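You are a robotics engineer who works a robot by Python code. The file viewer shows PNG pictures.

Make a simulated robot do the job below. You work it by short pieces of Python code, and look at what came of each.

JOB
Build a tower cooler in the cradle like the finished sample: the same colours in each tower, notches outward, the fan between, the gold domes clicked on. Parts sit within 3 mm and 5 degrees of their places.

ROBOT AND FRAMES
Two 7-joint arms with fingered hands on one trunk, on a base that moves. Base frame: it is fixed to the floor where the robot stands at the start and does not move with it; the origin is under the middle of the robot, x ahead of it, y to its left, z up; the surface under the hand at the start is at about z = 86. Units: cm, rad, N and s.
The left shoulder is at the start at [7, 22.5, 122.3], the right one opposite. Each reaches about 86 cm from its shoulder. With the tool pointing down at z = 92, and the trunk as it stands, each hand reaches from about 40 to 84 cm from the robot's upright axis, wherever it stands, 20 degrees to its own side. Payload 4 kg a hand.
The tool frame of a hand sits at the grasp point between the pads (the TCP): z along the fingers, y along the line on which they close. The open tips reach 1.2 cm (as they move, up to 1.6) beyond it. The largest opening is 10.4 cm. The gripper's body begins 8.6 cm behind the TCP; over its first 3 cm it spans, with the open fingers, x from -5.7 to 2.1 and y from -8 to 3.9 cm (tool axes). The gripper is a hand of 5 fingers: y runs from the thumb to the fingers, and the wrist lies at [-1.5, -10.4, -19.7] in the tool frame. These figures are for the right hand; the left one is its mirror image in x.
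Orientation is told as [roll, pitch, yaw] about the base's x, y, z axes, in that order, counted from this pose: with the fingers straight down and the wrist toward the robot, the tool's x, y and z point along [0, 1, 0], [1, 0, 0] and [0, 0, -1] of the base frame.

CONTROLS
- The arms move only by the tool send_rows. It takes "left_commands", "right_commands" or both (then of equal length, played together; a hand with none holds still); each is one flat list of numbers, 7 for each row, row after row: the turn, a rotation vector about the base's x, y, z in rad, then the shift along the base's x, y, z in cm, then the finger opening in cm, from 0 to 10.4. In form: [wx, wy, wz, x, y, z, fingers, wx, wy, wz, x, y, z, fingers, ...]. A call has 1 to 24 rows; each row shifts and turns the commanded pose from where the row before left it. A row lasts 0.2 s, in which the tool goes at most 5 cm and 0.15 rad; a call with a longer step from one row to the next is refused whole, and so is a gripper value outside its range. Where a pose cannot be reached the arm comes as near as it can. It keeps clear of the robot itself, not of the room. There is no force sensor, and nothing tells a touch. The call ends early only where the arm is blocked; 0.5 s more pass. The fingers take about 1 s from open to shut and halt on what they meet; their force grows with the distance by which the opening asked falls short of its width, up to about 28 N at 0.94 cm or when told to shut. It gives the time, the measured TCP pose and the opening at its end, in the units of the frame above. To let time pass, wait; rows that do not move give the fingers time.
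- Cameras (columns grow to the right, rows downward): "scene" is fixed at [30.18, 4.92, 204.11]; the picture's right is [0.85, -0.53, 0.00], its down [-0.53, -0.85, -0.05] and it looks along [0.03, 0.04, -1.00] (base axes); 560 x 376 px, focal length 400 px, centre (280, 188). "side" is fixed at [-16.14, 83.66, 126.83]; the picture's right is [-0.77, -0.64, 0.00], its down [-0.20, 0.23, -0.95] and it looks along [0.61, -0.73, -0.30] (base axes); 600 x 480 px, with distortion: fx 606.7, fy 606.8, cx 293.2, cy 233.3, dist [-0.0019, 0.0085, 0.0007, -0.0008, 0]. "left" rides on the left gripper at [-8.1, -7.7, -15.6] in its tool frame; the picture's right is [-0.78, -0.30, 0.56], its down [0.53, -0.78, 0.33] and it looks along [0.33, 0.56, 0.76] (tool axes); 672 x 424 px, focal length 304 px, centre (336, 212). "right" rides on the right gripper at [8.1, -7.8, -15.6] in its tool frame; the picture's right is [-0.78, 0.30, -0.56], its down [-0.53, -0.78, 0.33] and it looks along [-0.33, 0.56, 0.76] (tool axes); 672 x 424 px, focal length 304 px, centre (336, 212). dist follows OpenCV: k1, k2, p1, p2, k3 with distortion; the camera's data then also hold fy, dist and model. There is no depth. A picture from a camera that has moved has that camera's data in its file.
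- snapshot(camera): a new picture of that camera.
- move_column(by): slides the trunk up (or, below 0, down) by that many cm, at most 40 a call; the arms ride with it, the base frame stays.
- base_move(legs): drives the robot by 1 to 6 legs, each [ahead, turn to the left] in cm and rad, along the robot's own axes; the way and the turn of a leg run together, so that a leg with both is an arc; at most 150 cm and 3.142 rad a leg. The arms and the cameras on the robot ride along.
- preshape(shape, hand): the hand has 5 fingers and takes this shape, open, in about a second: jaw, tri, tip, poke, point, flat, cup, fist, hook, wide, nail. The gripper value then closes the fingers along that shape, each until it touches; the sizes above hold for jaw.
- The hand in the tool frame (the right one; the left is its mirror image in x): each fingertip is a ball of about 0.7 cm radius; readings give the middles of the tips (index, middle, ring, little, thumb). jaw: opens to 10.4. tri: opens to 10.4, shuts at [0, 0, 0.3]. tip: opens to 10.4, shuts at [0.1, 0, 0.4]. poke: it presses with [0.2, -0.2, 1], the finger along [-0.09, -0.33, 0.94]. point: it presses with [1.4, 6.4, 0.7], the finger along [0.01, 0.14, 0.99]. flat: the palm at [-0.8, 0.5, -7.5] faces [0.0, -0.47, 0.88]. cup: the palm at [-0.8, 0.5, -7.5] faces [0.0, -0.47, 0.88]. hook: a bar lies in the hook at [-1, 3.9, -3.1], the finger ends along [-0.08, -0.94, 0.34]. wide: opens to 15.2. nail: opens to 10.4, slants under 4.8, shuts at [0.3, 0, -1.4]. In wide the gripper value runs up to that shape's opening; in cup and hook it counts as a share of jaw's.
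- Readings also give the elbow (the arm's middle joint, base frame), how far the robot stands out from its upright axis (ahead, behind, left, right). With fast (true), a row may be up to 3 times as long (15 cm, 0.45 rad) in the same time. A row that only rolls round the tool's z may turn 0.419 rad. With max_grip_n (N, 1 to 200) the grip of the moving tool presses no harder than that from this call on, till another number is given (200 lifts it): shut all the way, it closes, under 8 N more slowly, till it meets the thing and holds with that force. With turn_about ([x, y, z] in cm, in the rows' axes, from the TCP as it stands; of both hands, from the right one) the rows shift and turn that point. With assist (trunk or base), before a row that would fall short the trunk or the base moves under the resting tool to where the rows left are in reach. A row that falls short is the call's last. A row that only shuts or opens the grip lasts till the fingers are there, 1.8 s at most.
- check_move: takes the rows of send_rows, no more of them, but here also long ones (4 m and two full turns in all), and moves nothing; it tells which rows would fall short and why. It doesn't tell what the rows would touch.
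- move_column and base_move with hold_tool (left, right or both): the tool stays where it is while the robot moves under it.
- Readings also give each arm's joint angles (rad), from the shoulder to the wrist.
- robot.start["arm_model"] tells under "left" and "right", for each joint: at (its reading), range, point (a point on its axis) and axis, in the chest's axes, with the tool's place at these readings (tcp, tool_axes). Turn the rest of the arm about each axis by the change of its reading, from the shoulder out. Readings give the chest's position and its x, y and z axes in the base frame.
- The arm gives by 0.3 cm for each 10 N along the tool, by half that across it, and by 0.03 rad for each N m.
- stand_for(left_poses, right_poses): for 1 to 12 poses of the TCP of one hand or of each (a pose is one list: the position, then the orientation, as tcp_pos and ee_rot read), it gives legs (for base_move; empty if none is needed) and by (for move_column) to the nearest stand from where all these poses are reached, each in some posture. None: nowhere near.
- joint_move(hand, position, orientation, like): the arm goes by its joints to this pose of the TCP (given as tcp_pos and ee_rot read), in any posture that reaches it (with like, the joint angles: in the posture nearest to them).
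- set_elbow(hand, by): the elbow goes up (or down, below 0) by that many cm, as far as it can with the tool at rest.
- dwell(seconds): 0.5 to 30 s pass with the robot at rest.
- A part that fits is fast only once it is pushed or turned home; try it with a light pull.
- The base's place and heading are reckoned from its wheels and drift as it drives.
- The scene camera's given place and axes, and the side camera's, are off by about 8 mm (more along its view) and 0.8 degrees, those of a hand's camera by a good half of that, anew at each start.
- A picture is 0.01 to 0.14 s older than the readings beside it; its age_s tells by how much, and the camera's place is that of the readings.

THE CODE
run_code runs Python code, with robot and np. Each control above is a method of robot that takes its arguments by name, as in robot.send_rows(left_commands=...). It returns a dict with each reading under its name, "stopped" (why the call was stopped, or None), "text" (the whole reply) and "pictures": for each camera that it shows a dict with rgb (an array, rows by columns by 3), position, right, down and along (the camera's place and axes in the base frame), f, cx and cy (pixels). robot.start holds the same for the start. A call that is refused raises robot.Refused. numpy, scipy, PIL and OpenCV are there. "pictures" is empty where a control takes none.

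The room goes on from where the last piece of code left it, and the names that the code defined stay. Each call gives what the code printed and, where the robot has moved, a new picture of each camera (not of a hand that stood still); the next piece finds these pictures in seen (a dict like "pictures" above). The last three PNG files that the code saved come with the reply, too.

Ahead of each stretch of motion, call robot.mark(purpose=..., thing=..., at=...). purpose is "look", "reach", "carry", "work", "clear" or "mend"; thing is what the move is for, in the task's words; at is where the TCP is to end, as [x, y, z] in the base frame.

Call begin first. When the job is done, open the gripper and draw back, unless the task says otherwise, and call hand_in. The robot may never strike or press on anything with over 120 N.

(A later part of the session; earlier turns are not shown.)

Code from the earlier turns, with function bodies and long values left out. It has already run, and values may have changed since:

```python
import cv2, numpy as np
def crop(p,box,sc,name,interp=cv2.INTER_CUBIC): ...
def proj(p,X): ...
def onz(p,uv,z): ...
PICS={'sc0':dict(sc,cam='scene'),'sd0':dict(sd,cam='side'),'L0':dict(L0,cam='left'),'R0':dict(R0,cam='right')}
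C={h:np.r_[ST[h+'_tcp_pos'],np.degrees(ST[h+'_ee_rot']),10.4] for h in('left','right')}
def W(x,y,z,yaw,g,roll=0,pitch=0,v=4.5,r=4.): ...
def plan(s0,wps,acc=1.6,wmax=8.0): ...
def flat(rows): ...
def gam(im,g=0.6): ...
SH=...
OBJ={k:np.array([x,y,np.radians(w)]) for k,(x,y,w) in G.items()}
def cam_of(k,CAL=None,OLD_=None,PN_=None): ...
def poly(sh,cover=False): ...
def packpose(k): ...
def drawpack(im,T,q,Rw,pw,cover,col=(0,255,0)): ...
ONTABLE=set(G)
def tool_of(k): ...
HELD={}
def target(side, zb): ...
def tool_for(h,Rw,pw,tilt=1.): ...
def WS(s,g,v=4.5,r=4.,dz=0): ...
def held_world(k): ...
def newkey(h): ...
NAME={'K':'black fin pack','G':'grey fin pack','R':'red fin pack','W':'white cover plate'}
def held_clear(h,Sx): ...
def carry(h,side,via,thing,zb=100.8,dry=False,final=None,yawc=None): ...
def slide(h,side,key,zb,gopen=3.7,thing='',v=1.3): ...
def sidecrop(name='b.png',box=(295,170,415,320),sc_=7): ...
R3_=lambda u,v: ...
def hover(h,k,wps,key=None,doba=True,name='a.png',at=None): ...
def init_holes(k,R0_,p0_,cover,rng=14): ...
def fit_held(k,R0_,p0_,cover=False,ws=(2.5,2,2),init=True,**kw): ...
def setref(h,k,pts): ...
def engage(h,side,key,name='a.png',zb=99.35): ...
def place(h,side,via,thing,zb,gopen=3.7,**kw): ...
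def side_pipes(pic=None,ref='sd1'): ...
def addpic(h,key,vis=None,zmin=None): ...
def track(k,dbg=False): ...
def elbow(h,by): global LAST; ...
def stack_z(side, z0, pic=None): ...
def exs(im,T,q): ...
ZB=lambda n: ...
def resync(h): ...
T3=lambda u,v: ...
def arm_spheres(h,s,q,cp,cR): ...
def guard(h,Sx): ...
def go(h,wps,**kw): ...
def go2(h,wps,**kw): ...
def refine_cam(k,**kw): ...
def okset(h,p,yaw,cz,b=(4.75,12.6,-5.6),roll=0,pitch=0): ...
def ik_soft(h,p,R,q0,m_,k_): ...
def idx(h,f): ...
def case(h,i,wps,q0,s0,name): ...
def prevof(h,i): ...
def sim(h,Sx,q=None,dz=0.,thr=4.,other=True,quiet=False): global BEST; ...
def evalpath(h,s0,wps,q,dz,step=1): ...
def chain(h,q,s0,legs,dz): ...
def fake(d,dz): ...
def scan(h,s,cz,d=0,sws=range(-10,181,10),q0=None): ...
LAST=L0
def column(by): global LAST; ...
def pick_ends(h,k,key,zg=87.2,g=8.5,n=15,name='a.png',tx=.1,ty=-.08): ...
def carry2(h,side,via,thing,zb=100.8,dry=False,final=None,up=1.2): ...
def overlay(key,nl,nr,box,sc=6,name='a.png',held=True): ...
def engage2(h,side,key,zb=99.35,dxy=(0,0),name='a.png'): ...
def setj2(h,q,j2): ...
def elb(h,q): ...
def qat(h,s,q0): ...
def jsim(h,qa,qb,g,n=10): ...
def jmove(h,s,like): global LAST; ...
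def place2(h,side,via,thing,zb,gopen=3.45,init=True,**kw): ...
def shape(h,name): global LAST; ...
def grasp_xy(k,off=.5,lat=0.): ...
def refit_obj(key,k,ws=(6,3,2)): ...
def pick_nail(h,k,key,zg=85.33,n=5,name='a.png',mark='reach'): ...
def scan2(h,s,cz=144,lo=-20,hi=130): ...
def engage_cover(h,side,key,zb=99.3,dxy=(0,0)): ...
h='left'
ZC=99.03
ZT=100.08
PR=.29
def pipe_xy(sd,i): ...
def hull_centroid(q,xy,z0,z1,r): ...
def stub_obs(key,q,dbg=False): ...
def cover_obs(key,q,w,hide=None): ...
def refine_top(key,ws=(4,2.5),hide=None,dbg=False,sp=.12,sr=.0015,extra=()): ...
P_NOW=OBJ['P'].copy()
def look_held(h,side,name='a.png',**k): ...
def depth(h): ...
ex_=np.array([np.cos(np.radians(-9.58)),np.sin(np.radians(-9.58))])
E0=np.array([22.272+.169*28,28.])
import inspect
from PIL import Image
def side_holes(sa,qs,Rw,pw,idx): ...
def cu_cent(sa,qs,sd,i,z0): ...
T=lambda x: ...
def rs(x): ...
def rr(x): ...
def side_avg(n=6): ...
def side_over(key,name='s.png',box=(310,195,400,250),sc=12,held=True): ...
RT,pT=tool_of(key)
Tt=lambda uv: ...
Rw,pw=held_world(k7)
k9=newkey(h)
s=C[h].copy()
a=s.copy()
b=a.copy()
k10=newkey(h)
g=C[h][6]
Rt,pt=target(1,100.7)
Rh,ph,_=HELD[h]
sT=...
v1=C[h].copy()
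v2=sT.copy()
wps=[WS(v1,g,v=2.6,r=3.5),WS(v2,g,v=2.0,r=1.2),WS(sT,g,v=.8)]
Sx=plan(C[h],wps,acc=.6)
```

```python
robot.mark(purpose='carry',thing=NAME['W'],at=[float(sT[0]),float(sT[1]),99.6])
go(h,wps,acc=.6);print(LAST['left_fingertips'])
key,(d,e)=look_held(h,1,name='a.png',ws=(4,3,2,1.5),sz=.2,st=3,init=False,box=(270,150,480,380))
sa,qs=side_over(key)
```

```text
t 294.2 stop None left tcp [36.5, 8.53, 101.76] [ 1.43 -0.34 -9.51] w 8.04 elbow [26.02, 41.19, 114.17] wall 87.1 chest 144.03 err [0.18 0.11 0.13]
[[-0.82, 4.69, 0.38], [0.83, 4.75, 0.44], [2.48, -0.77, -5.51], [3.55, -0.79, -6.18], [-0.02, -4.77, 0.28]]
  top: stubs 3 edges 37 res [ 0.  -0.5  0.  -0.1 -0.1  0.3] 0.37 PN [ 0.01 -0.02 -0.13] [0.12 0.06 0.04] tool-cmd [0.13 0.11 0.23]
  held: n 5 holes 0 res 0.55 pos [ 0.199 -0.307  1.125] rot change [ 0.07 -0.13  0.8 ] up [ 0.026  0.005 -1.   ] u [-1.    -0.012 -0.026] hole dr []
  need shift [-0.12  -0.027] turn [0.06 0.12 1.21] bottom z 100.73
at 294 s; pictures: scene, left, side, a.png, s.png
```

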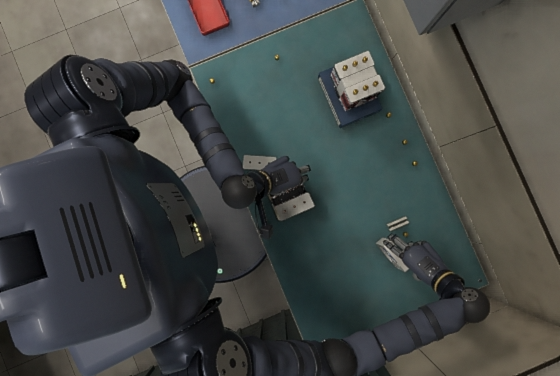

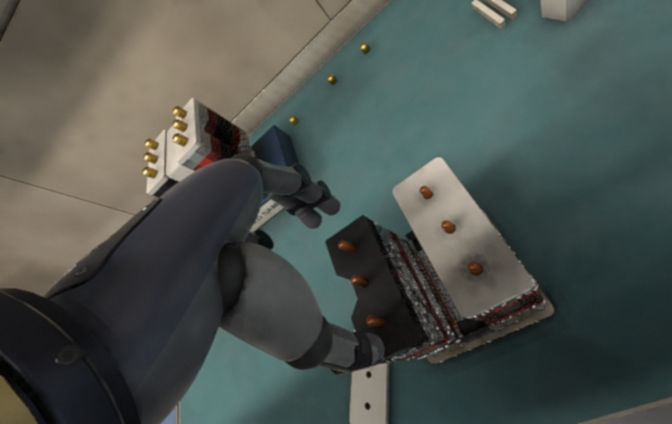

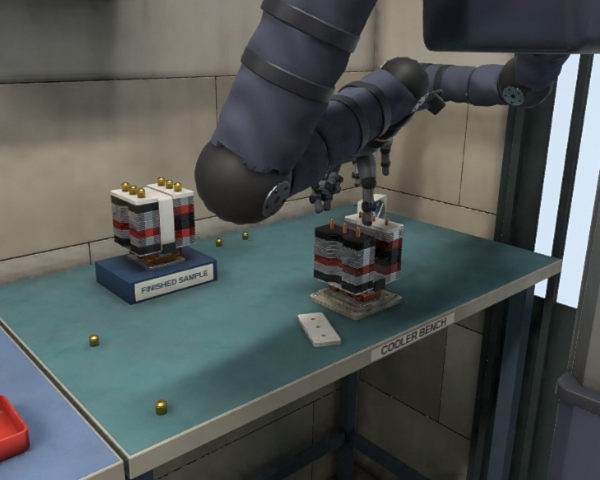

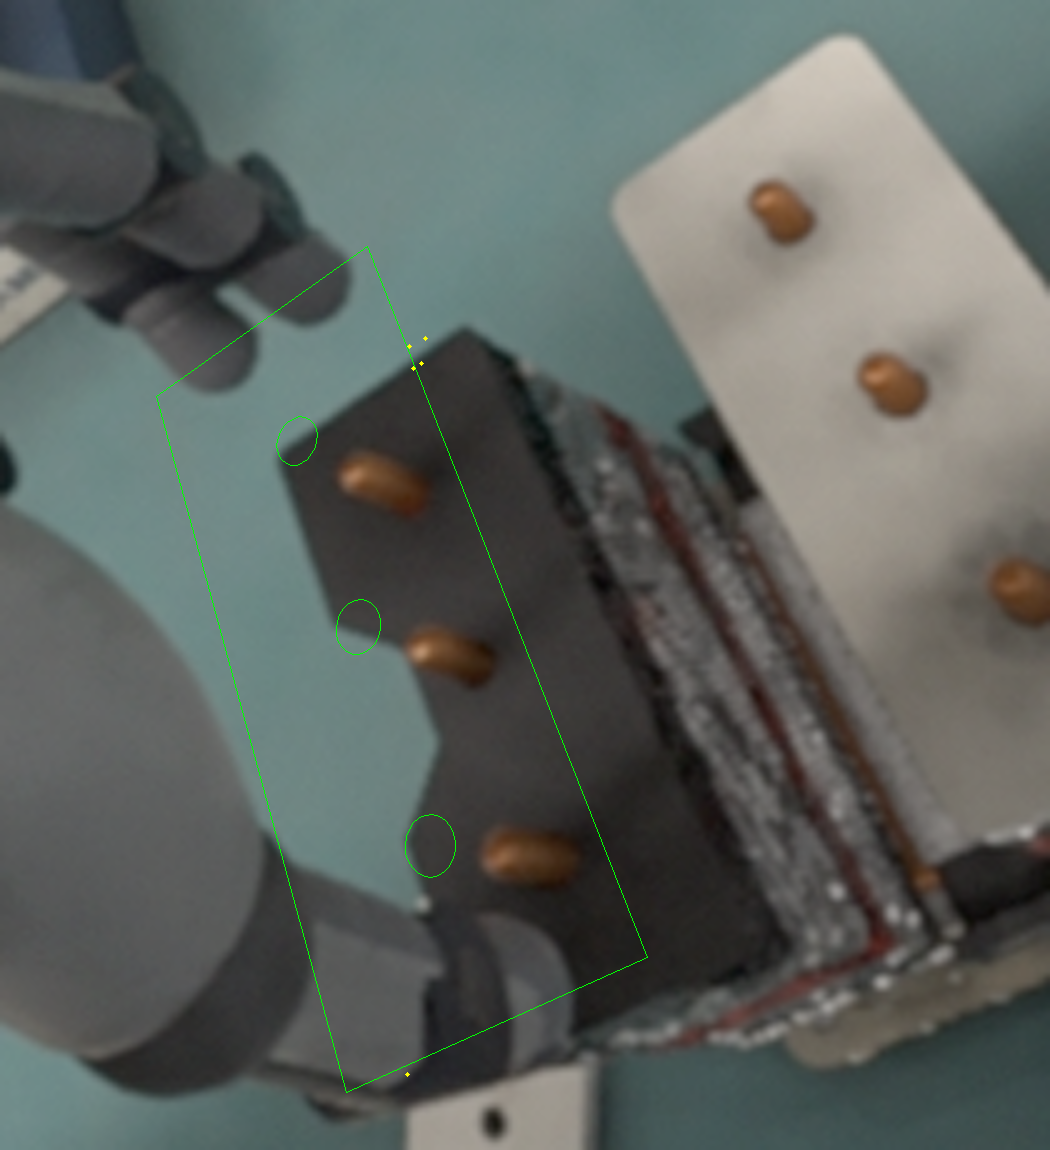

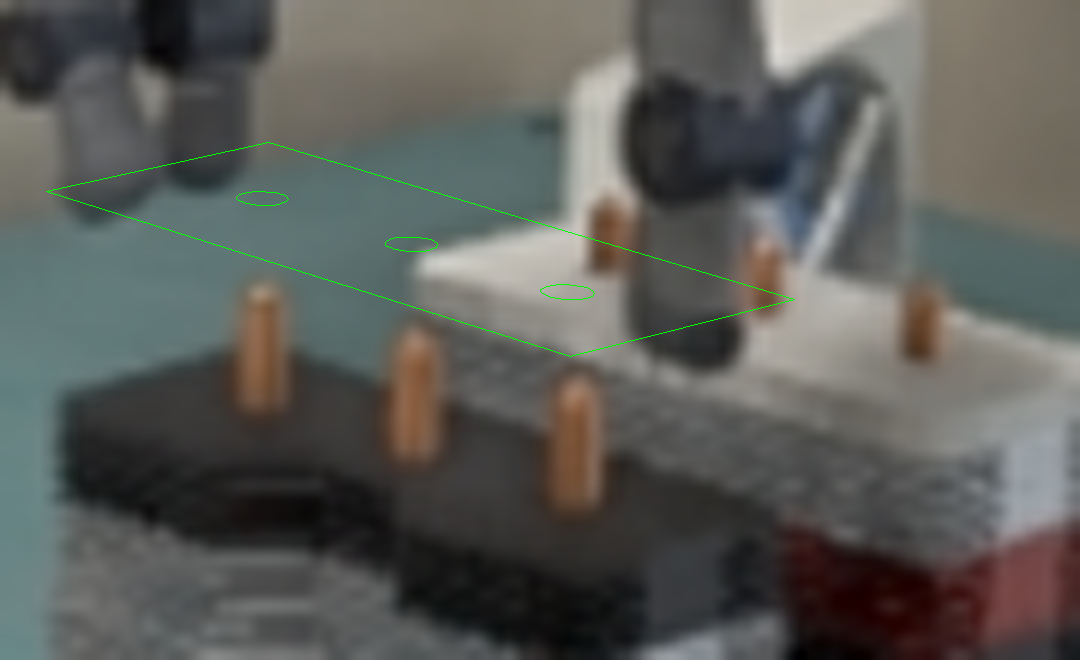

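```python
kpipes=key
a=np.mean([robot.snapshot(camera='left')['pictures']['left']['rgb'].astype(float) for _ in range(8)],0);PICS[kpipes]['rgb']=a.round().astype(np.uint8)
q=cam_of(kpipes);qs=cam_of('s'+kpipes);sa=side_avg()
hs=[onz(q,uv,SH['zt']+SH['cth']) for uv in[(368.5,374.7),(367.3,406.5)]];print(hs)
crop(gam(sa.astype(np.uint8),.8),(285,300,365,360),12,'s.png')
x0,y0,x1,y1=310,160,510,350;sc=6
im=cv2.resize(gam(q['rgb'],.7)[y0:y1,x0:x1],None,fx=sc,fy=sc,interpolation=cv2.INTER_CUBIC);Tt=lambda uv:((np.array(uv)-[x0,y0])*sc).astype(np.int32)
for i in(-1,0,1):
    for sd in(-1,1):
        c,A,hl=hull_centroid(q,pipe_xy(sd,i),ZC if sd<0 else 98.5,ZT,PR);cv2.polylines(im,[Tt(hl)],True,(0,255,255),1)
Rt,pt=target(-1,ZC);P_=poly(SH,True);cv2.polylines(im,[Tt(proj(q,pt+np.c_[P_,np.zeros(4)]@Rt.T))],True,(0,255,0),1)
Rt,pt=target(1,98.5);P_=poly(SH,False);cv2.polylines(im,[Tt(proj(q,pt+np.c_[P_,np.zeros(len(P_))]@Rt.T))],True,(255,0,255),1)
Image.fromarray(im).save('a.png');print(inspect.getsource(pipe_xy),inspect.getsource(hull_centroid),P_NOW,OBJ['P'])
```

```text
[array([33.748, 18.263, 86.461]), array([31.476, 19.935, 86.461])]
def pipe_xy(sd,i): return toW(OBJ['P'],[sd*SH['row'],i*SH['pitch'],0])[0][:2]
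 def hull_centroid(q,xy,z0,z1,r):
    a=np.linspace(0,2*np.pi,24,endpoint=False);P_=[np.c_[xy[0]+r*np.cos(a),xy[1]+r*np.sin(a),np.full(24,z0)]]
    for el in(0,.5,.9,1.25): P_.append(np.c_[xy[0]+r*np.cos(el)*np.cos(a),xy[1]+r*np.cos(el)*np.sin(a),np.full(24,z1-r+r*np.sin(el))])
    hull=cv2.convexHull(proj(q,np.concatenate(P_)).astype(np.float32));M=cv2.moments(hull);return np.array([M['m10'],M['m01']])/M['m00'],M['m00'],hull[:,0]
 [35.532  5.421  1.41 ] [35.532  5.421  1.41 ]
at 294 s; pictures: s.png, a.png
```

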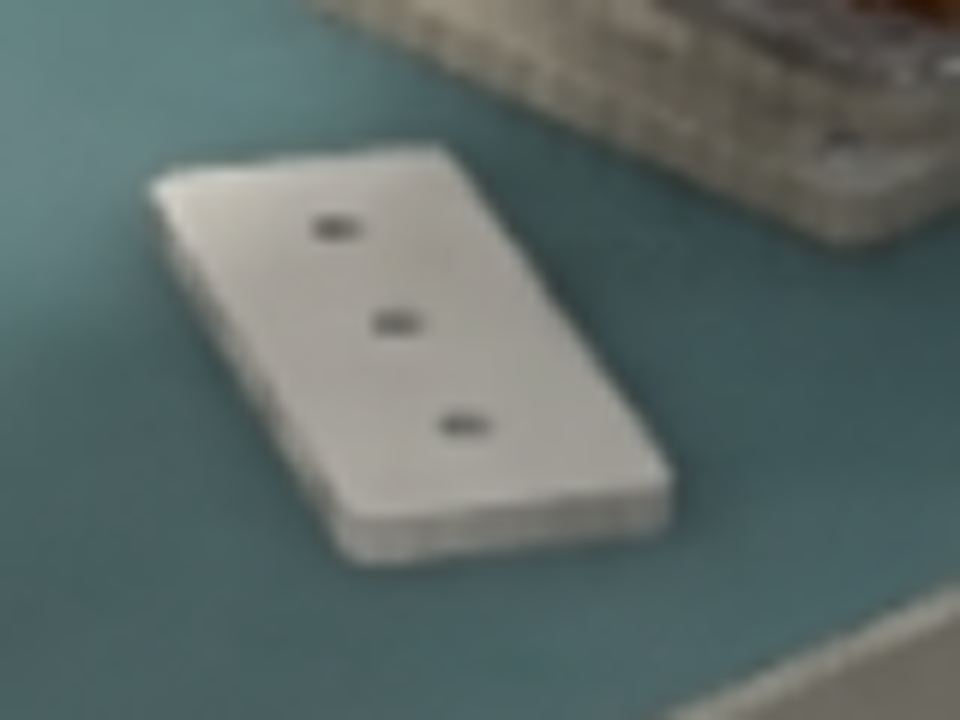

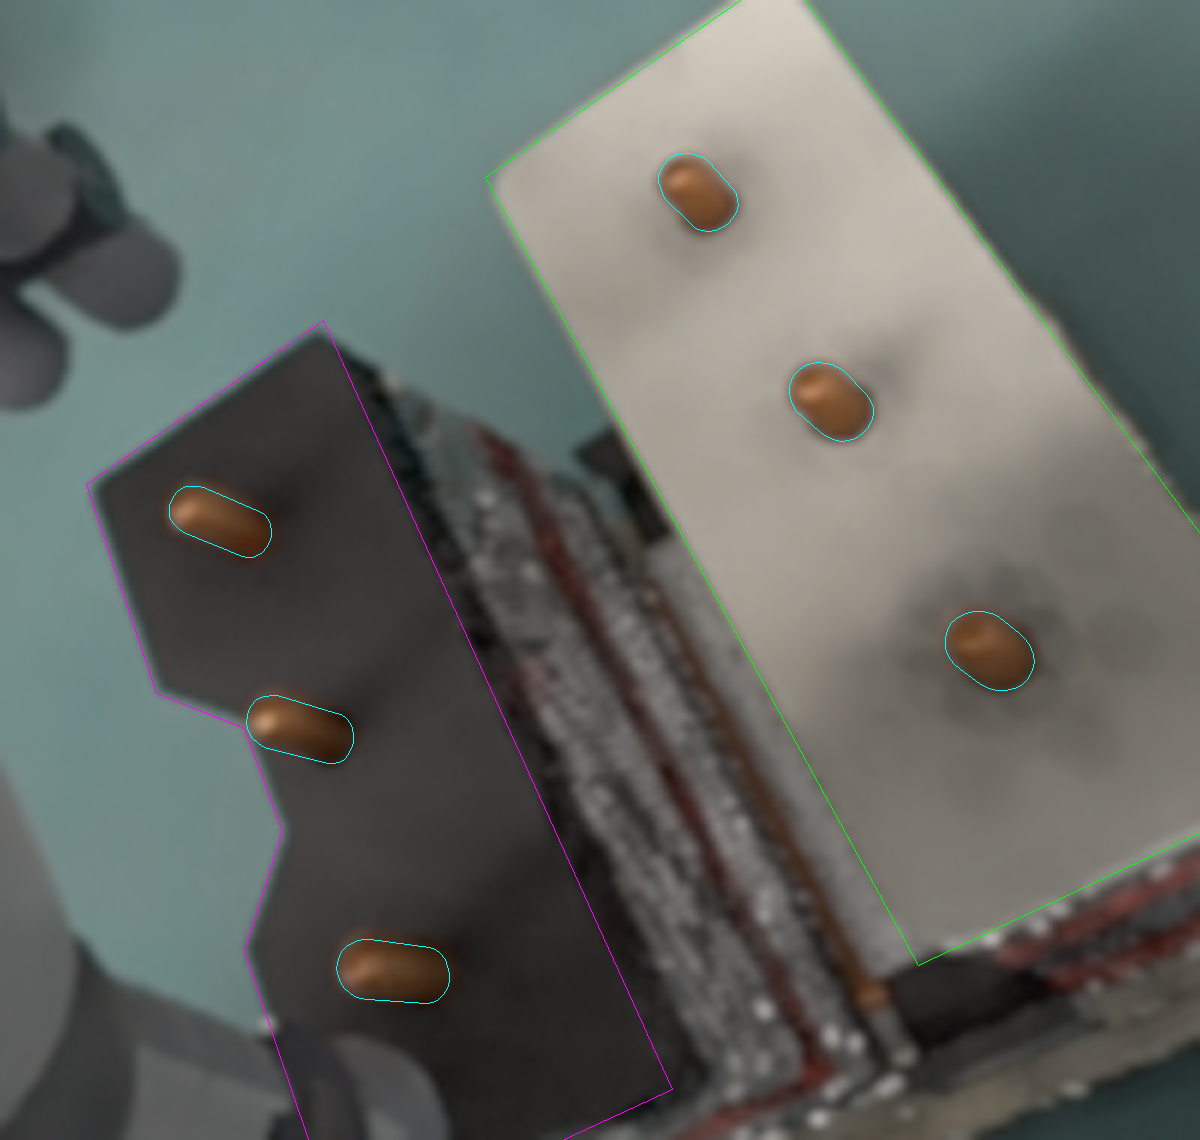

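```python
ONTABLE.add('W1');d=np.array(hs[0])-hs[1];OBJ['W1']=np.array([hs[0][0],hs[0][1],np.arctan2(d[1],d[0])+np.pi/2]);o=OBJ['W1'];print(o,np.degrees(o[2]),ex_,E0)
ax=np.array([np.sin(o[2]),-np.cos(o[2])]);P0=o[:2]-2.7*ax;yaw=np.degrees(o[2])-180
wps=[W(35.5,13.5,103,-35,7.,v=4,r=4),W(P0[0]+.3,P0[1]+.3,98,-100,5.8,v=4.5,r=4),W(P0[0],P0[1],93,yaw,5.4,v=3.5,r=2),W(P0[0],P0[1],89.0,yaw,5.3,v=2)]
Sx=plan(C[h],wps);sim(h,Sx);print(Sx[:,[0,1,2,5]].round(1))
q_=chain(h,LAST[h+'_joint angles'],C[h],[('reach',wps),('down',[W(P0[0],P0[1],86.8,yaw,3)]),('drag',[W(24.,22.5,86.8,-99.6,3)]),('carry',[W(30,20,101,-99.6,3),W(33.4,9.2,101,-99.6,3)])],0)
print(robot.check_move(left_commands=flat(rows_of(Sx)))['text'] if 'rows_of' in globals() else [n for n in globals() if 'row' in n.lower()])
```

```text
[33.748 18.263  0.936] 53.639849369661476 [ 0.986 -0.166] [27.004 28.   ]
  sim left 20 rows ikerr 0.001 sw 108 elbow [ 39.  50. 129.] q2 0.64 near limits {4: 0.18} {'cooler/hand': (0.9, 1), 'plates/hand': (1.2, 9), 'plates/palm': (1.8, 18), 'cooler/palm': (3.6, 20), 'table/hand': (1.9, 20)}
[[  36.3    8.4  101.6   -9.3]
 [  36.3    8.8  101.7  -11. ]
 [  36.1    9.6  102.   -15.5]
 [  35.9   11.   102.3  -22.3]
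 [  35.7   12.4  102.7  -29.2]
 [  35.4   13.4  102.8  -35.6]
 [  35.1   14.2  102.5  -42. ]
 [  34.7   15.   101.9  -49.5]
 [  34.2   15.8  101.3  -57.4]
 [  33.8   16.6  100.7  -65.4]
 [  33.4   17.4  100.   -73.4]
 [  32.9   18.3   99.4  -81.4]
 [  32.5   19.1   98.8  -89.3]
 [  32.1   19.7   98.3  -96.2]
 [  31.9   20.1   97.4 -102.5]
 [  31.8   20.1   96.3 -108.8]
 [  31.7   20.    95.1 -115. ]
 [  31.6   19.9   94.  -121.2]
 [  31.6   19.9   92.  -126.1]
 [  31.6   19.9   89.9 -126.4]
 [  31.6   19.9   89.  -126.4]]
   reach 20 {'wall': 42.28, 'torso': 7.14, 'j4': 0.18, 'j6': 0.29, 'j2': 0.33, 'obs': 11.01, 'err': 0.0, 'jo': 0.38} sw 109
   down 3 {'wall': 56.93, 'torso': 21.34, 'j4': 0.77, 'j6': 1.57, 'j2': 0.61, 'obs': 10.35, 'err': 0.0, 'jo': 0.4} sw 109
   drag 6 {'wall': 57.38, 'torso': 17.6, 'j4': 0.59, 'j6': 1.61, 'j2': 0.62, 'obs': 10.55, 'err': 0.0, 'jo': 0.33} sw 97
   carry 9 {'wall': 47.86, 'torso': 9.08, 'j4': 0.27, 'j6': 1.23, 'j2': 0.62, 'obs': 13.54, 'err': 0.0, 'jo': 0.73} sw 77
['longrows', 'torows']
at 294 s; pictures: none, as the robot has not moved
```

```python
wps=[W(35.2,15,103,-35,7.,v=4,r=4),W(P0[0]+.3,P0[1]+.6,98.5,-100,5.8,v=4.5,r=4),W(P0[0],P0[1],93,yaw,5.4,v=3.5,r=2),W(P0[0],P0[1],89.0,yaw,5.3,v=2)]
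robot.mark(purpose='mend',thing=NAME['W'],at=[float(P0[0]),float(P0[1]),87.])
go(h,wps);print(LAST['left_fingertips'])
key=newkey(h);addpic(h,key);RT,pT=tool_of(key);Rw,pw=packpose('W1')
fit_held(key,RT.T@Rw,RT.T@(pw-pT),cover=True,sz=.3,st=1.0,ws=(6,4,3,2,1.5),box=(260,190,430,350),init=False,sc_=6);Rw,pw=held_world(key);print(Rw,pw,pT-C[h][:3])
```

```text
t 298.5 stop None left tcp [31.45, 19.83, 89.18] [   0.29   -0.29 -126.34] w 5.29 elbow [38.25, 51.15, 129.05] wall 98.7 chest 143.86 err [-0.12 -0.03  0.18]
[[-0.84, 3.36, 0.39], [0.95, 3.48, 0.34], [2.48, -0.77, -5.51], [3.62, -0.8, -6.06], [0.05, -3.45, 0.24]]
Traceback (most recent call last):
  File "code166", line 4, in <module>
    key=newkey(h);addpic(h,key);RT,pT=tool_of(key);Rw,pw=packpose('W1')
                  ~~~~~~^^^^^^^
  File "code44", line 42, in addpic
    snap(h,key);MASK[key]=handmask(h,LAST[h+'_fingertips']);VIS[key]=set(ONTABLE)|{'P'} if vis is None else set(vis)
                          ~~~~~~~~^^^^^^^^^^^^^^^^^^^^^^^^^
  File "code16", line 40, in handmask
    p=P0[h];pT=np.array(S[h+'_tcp_pos']);RT=rpy2R(S[h+'_ee_rot']);q=adj(p,CAL[h]);m=np.zeros((424,672),np.uint8);sg=1 if h=='right' else -1
      ~~^^^
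IndexError: only integers, slices (`:`), ellipsis (`...`), numpy.newaxis (`None`) and integer or boolean arrays are valid indices
at 299 s; pictures: scene, left, side
```

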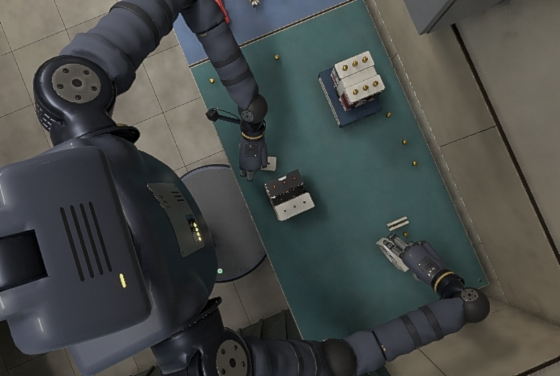

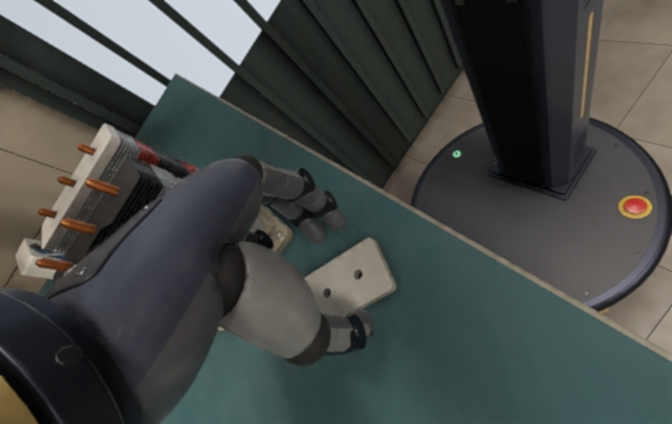

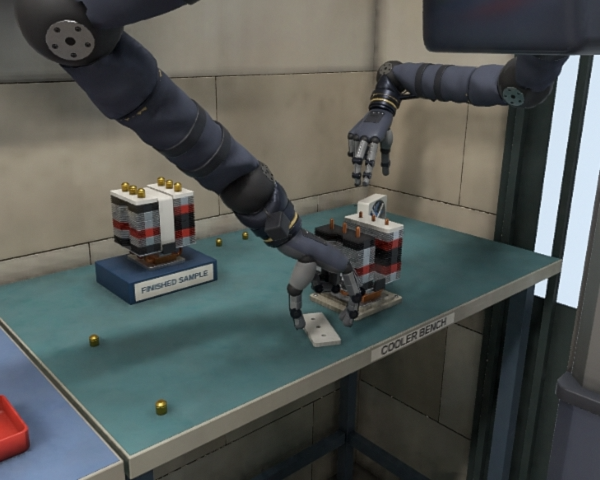

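```python
PG=P0.copy();P0=robot.start['pictures']
import types,dis
used={}
for nme,f in list(globals().items()):
    if isinstance(f,types.FunctionType):
        def walk(c):
            for i in dis.get_instructions(c):
                if i.opname=='LOAD_GLOBAL': yield i.argval
            for k in c.co_consts:
                if isinstance(k,types.CodeType): yield from walk(k)
        for g_ in set(walk(f.__code__)):
            if g_ in globals() and not isinstance(globals()[g_],(types.FunctionType,types.ModuleType,type)): used.setdefault(g_,[]).append(nme)
print({k:v[:4] for k,v in used.items()})
addpic(h,key);RT,pT=tool_of(key);Rw,pw=packpose('W1')
fit_held(key,RT.T@Rw,RT.T@(pw-pT),cover=True,sz=.3,st=1.0,ws=(6,4,3,2,1.5),box=(260,190,430,350),init=False,sc_=6);Rw,pw=held_world(key);print(Rw,pw,pT-C[h][:3])
```

```text
{'cams': ['unpack', 'res', 'ba'], 'PICS': ['res', 'snap', 'cam_of', 'measure'], 'OBS': ['res'], 'names': ['res'], 'RT0': ['rpy2R', 'R2rpy'], 'AMn': ['fk', 'ik', 'sim', 'ik_soft'], 'robot': ['ask', 'chk', 'snap', 'grip'], 'CMD': ['longrows'], 'C': ['show', 'go', 'snap', 'measure'], 'LAST': ['snap', 'addpic', 'sim', 'resync'], 'PN': ['cam_of', 'ba', '_rc', 'refine_top'], 'OLDPICS': ['cam_of'], 'OLD': ['cam_of', 'ba'], 'S': ['handmask'], 'CAL': ['handmask', 'ba', 'toolcam'], 'P0': ['handmask'], 'SH': ['measure_pack', 'packpose', 'measure_pipes', 'draw'], 'OBJ': ['packpose', 'measure_pipes', 'draw', 'ba'], 'EO': ['draw', 'measure', 'ba', '_rc'], 'ZMIN': ['measure', 'addpic', '_rc'], 'VIS': ['measure', 'addpic'], 'MASK': ['measure', 'addpic', '_fit', 'refit_obj'], 'SK': ['lin', 'ba'], 'MNT': ['toolcam'], 'ZM': ['addpic', 'side_pipes'], 'ONTABLE': ['addpic', 'pick', 'hover', 'pick_ends'], 'LOG': ['grip', '_go', '_go2', 'idx'], 'P_REF': ['refine_cam', 'track',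 '_rc'], 'HELD': ['tool_for', 'held_world', 'look_held', 'held_clear'], 'RT': ['ex', 'rs'], 'pT': ['ex', 'rs'], 'NP': ['newkey'], 'P_NOW': ['look_held'], 'BOX': ['sim', 'held_clear', 'evalpath', 'scan'], 'NAME': ['pick', 'hover', 'pick_ends', 'pick_nail'], 'BIAS': ['held_clear', 'carry', 'carry2'], 'KEYS': ['hover'], 'REF': ['setref', 'track'], 'QREF': ['track'], 'GUARD': ['guard'], 'BEST': ['guard'], 'cases': ['case'], 'L0': ['fake', 'scan'], 'BX': ['engage2', 'place2'], 'BX2': ['pick_nail'], 'BXc': ['engage_cover'], 'ZT': ['stub_obs', 'cu_cent'], 'FREE': ['stub_obs'], 'PR': ['stub_obs', 'cu_cent'], 'ZC': ['stub_obs', 'cover_obs'], 'COVERS': ['cover_obs'], 'sc': ['Tt'], 'x0': ['Tt'], 'y0': ['Tt'], 'R0_': ['T'], 'p0_': ['T'], 'so': ['rs'], 'qs': ['rs'], 'qh': ['rr'], 'sg': ['rr'], 'uv': ['rr'], 'Lc': ['rr'], 'n': ['rr']}
  held: n 57 holes 2 res 0.14 pos [2.887 0.08  3.263] rot change [-0.13 -0.01 -0.23] up [ 0.004  0.004 -1.   ] u [-0.006 -1.    -0.004] hole dr [np.float64(-0.27), np.float64(-0.22)]
[[ 0.59  -0.808  0.001]
 [ 0.808  0.59   0.002]
 [-0.002  0.     1.   ]] [33.709 18.304 85.93 ] [-0.136  0.244  0.182]
at 299 s; pictures: a.png
```

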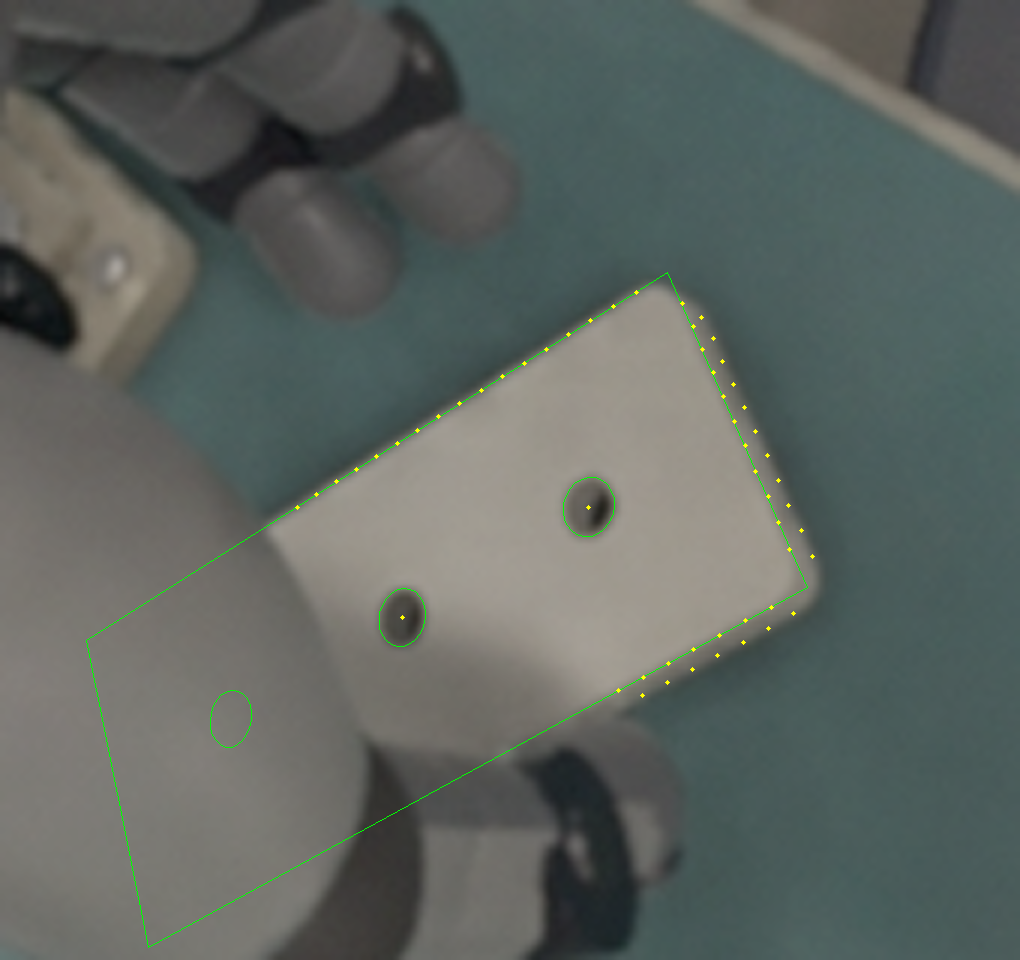

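```python
Rh,ph,_=HELD[h]
s=C[h].copy();s[:3]+=RT@[ph[0]-2.7,ph[1],0];s[2]=86.76;s[5]+=.3
go2(h,[WS(s,5.3,v=.9,dz=.8,r=.3),WS(s,5.3,v=.5)],tail=3.3,n=3,acc=.7)
ey_=np.array([-ex_[1],ex_[0]]);Ec=E0+ey_*(-6.5);Pend=Ec+ex_*(0.95-2.7);print(Ec,Pend)
mid=Pend+ex_*2.2
wps=[W(mid[0]+.05,mid[1]-.15,86.78,-101,3.3,v=1.6,r=1.5),W(Pend[0]+.05,Pend[1]-.15,86.84,-99.55,3.3,v=.8)]
k1=newkey(h);addpic(h,k1)
fit_held(k1,Rh,np.array([2.7,0,1.12]),cover=True,sz=.2,st=1.0,ws=(5,3,2,1.5),box=(260,190,430,350),init=False,sc_=6);print(LAST['left_fingertips'])
```

```text
t 300.6 stop None left tcp [31.9, 19.91, 87.17] [   0.23   -0.06 -126.28] w 4.61 elbow [38.21, 50.16, 128.14] wall 97.8 chest 144.03 err [0.22 0.22 0.41]
[25.922 21.591] [24.197 21.882]
  held: n 25 holes 0 res 0.32 pos [ 2.604 -0.012  0.899] rot change [-0.88 -0.02  1.23] up [ 0.004 -0.011 -1.   ] u [ 0.016 -1.     0.011] hole dr []
[[-0.89, 2.9, 0.42], [0.91, 2.98, 0.46], [2.53, -0.78, -5.9], [3.65, -0.79, -6.48], [-0.04, -3.3, 0.28]]
at 301 s; pictures: scene, left, side, a.png
```

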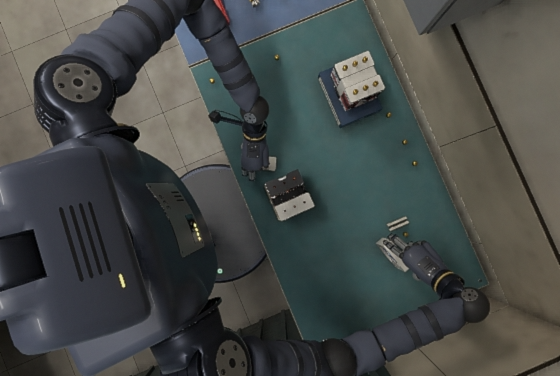

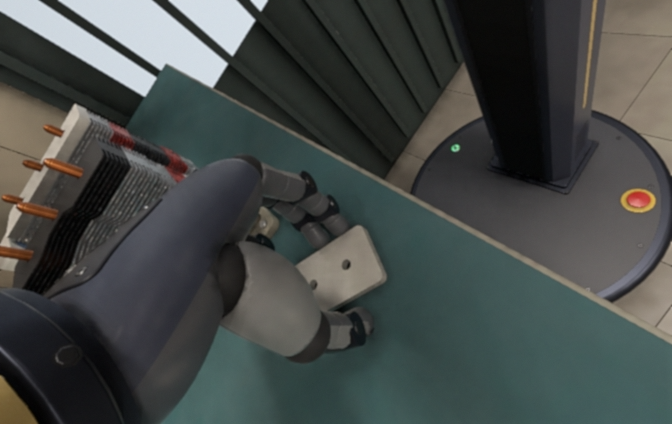

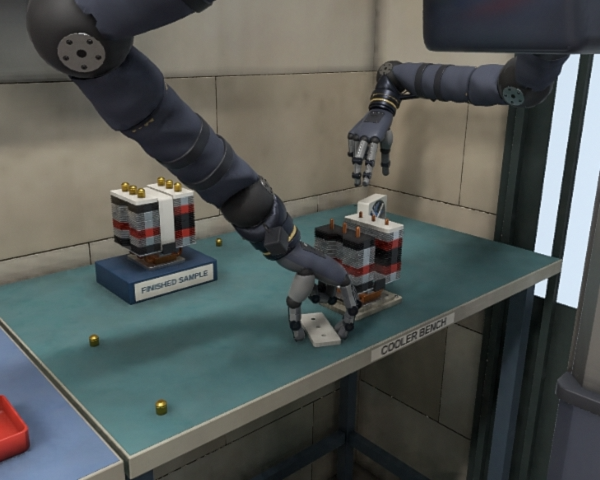

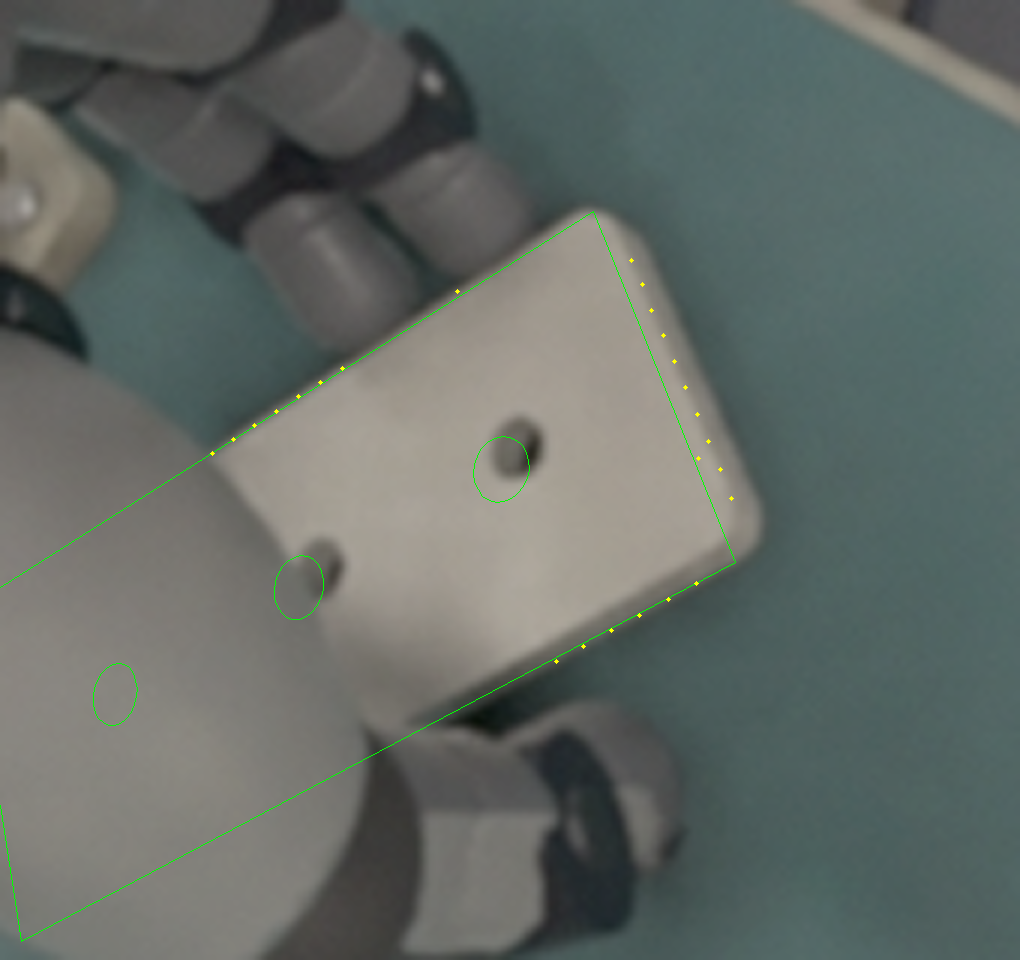

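```python
s=C[h].copy();s[2]=86.92
wps=[WS(s,3.3,v=.08,r=.02),W(mid[0]+.05,mid[1]-.15,86.92,-99.55,3.3,v=1.5)]
Sx=plan(C[h],wps,acc=.7);print(len(Sx))
go(h,wps,acc=.7,max_grip_n=4);print(LAST['left_fingertips'])
k1=newkey(h);addpic(h,k1)
fit_held(k1,Rh,np.array([2.65,0,1.15]),cover=True,sz=.2,st=1.0,ws=(5,3,2,1.5),box=(260,190,430,350),init=True,sc_=6);Rw,pw=held_world(k1);print(pw,(pw[:2]-E0)@ex_,np.degrees(np.arctan2(Rw[1,0],Rw[0,0])))
```

```text
15
 t 303.7 stop None left tcp [26.41, 21.57, 87.23] [  0.11  -0.11 -99.75] w 3.61 elbow [28.67, 57.09, 125.13] wall 103.2 chest 144.06 err [-0.01  0.2   0.31]
[[-0.72, 2.43, 0.38], [0.88, 2.52, 0.32], [2.46, -0.44, -6.2], [3.75, -0.68, -6.81], [0.06, -2.41, 0.19]]
  holes weak [np.float32(0.19656427), np.float32(-0.059317227)]
  held: n 27 holes 1 res 0.24 pos [ 2.626 -0.018  1.185] rot change [0.29 0.03 2.97] up [ 0.003  0.01  -1.   ] u [ 0.046 -0.999 -0.01 ] hole dr [np.float64(-0.21)]
[29.058 21.231 86.16 ] 3.152219589191089 77.61582945421392
at 304 s; pictures: scene, left, side, a.png
```

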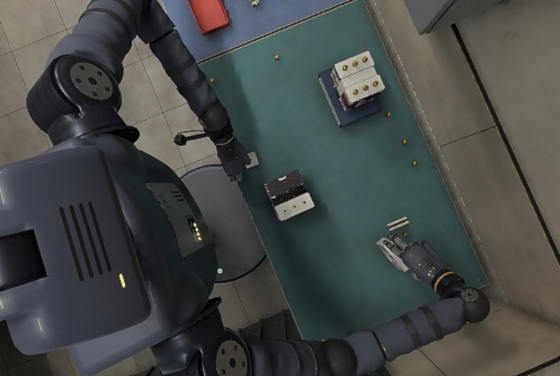

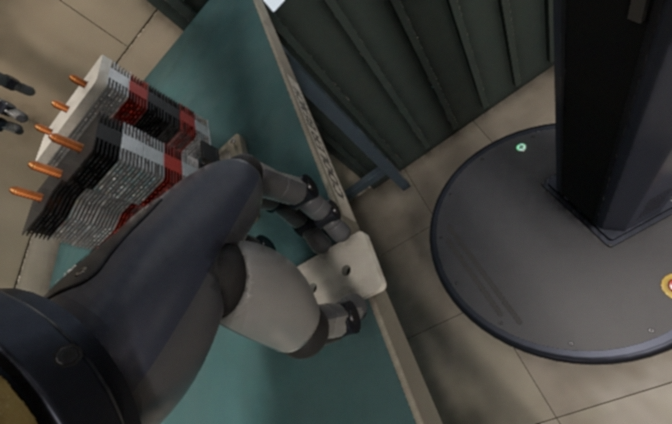

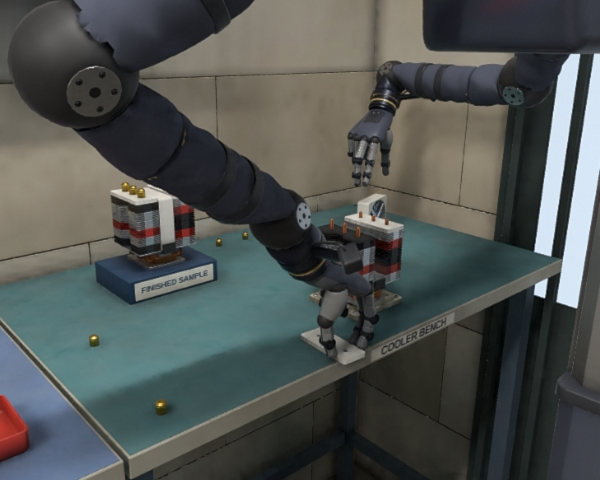

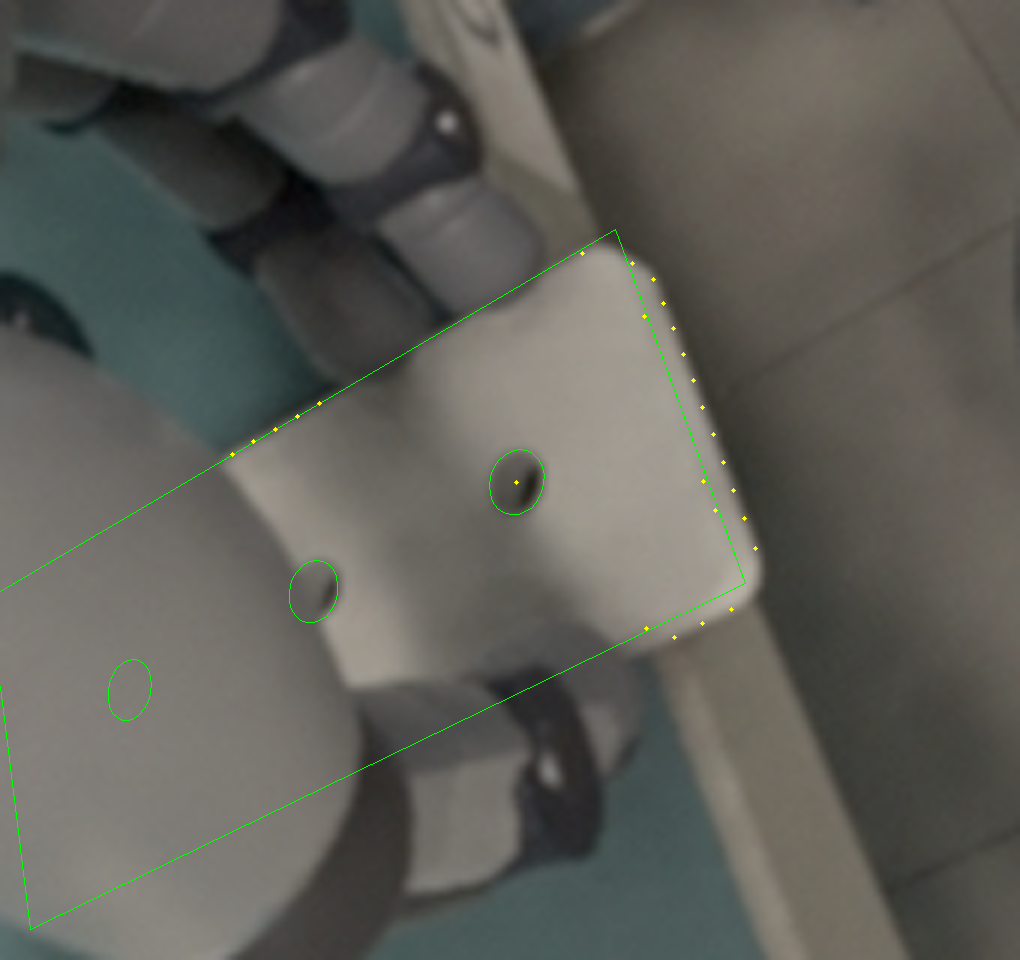

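```python
s=C[h].copy();s[:2]-=ex_*2.3;s[2]-=.08
go(h,[WS(s,3.3,v=.7)],acc=.6);print(LAST['left_fingertips'])
k1=newkey(h);addpic(h,k1);RT,pT=tool_of(k1)
Rh,ph,_=HELD[h];fit_held(k1,Rh,ph+[.05,.05,.1],cover=True,sz=.2,st=1.0,ws=(4,3,2,1.5),box=(260,190,430,350),init=False,sc_=6);Rw,pw=held_world(k1);print(pw,(pw[:2]-E0)@ex_,np.degrees(np.arctan2(Rw[1,0],Rw[0,0])),'tcp off edge',(pT[:2]-E0)@ex_)
q=cam_of(k1);x0,y0,x1,y1=240,100,440,424;sc=3
im=cv2.resize(gam(q['rgb'],.7)[y0:y1,x0:x1],None,fx=sc,fy=sc,interpolation=cv2.INTER_CUBIC);Tt=lambda uv:((np.array(uv)-[x0,y0])*sc).astype(np.int32)
L_=np.array([np.r_[E0+ey_*t,85.91] for t in np.linspace(-25,2,30)]);cv2.polylines(im,[Tt(proj(q,L_))],False,(255,0,0),1);drawpack(im,Tt,q,Rw,pw,True);Image.fromarray(im).save('b.png')
```

```text
t 305.2 stop None left tcp [24.26, 22.0, 87.19] [  0.17  -0.11 -99.75] w 3.15 elbow [26.84, 57.51, 124.32] wall 103.3 chest 144.06 err [0.11 0.25 0.35]
[[-0.8, 2.26, 0.3], [0.93, 2.34, 0.37], [2.5, -0.56, -6.13], [3.59, -0.71, -6.64], [0.01, -2.15, 0.18]]
  held: n 21 holes 1 res 1.29 pos [2.713 0.127 1.254] rot change [ 0.38 -0.25  2.07] up [ 0.007  0.017 -1.   ] u [ 0.083 -0.996 -0.016] hole dr [np.float64(0.32)]
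[26.796 21.337 85.958] 0.9034130923738903 75.43057468577335 tcp off edge -1.8139554270488805
at 305 s; pictures: scene, left, side, a.png, b.png
```

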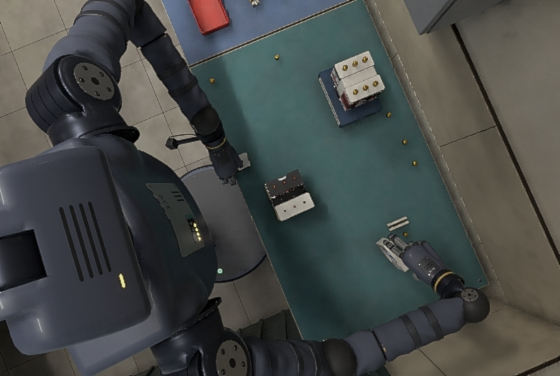

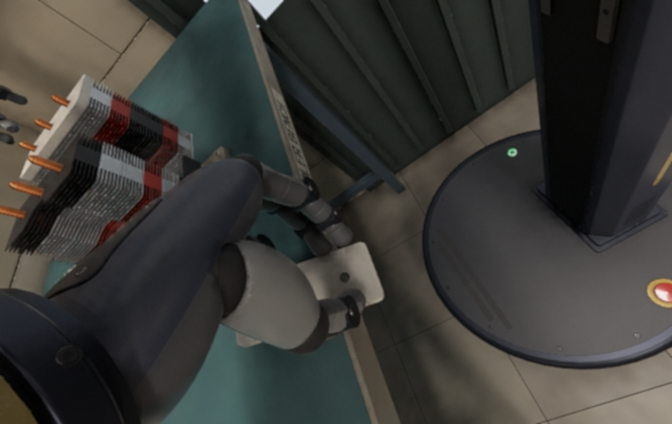

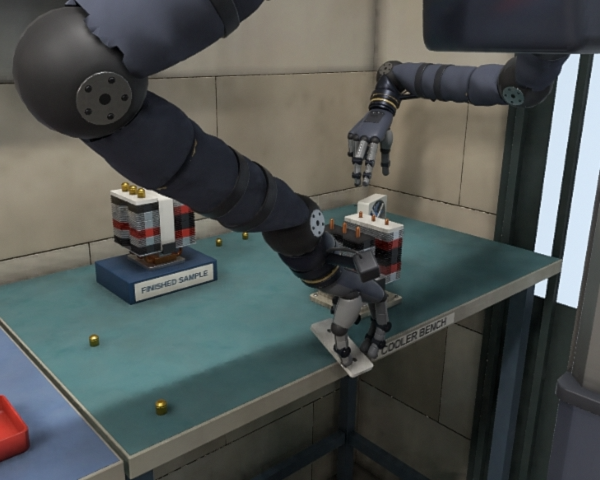

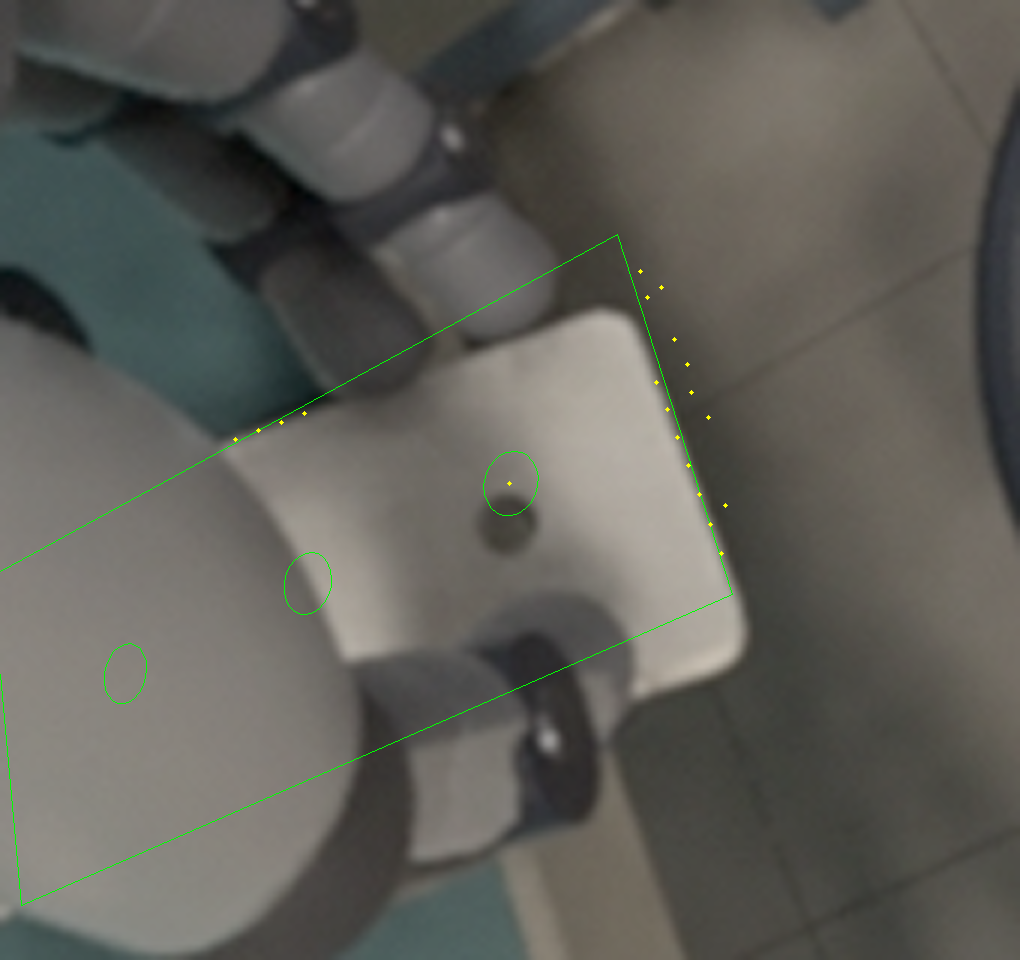

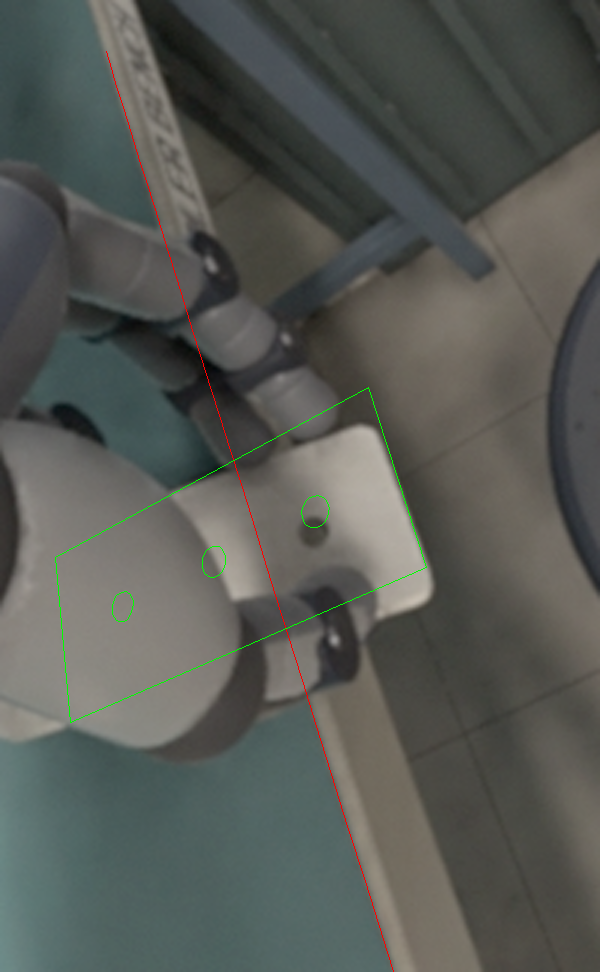

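```python
def avgpic(h,n=6):
    key=newkey(h);addpic(h,key);a=np.mean([robot.snapshot(camera=h)['pictures'][h]['rgb'].astype(float) for _ in range(n)],0);PICS[key]['rgb']=a.round().astype(np.uint8)
    PICS['s'+key]['rgb']=side_avg(n).round().astype(np.uint8);return key
k2=avgpic(h);q=cam_of(k2);qs=cam_of('s'+k2)
crop(gam(q['rgb'],.7),(220,220,400,370),6,'a.png');crop(gam(qs['rgb'],.7),(300,310,400,390),11,'s.png')
print(np.abs(PICS[k2]['rgb'].astype(float)-PICS[k1]['rgb'])[240:310,330:390].mean())
```

```text
4.607539682539683
at 305 s; pictures: a.png, s.png
```

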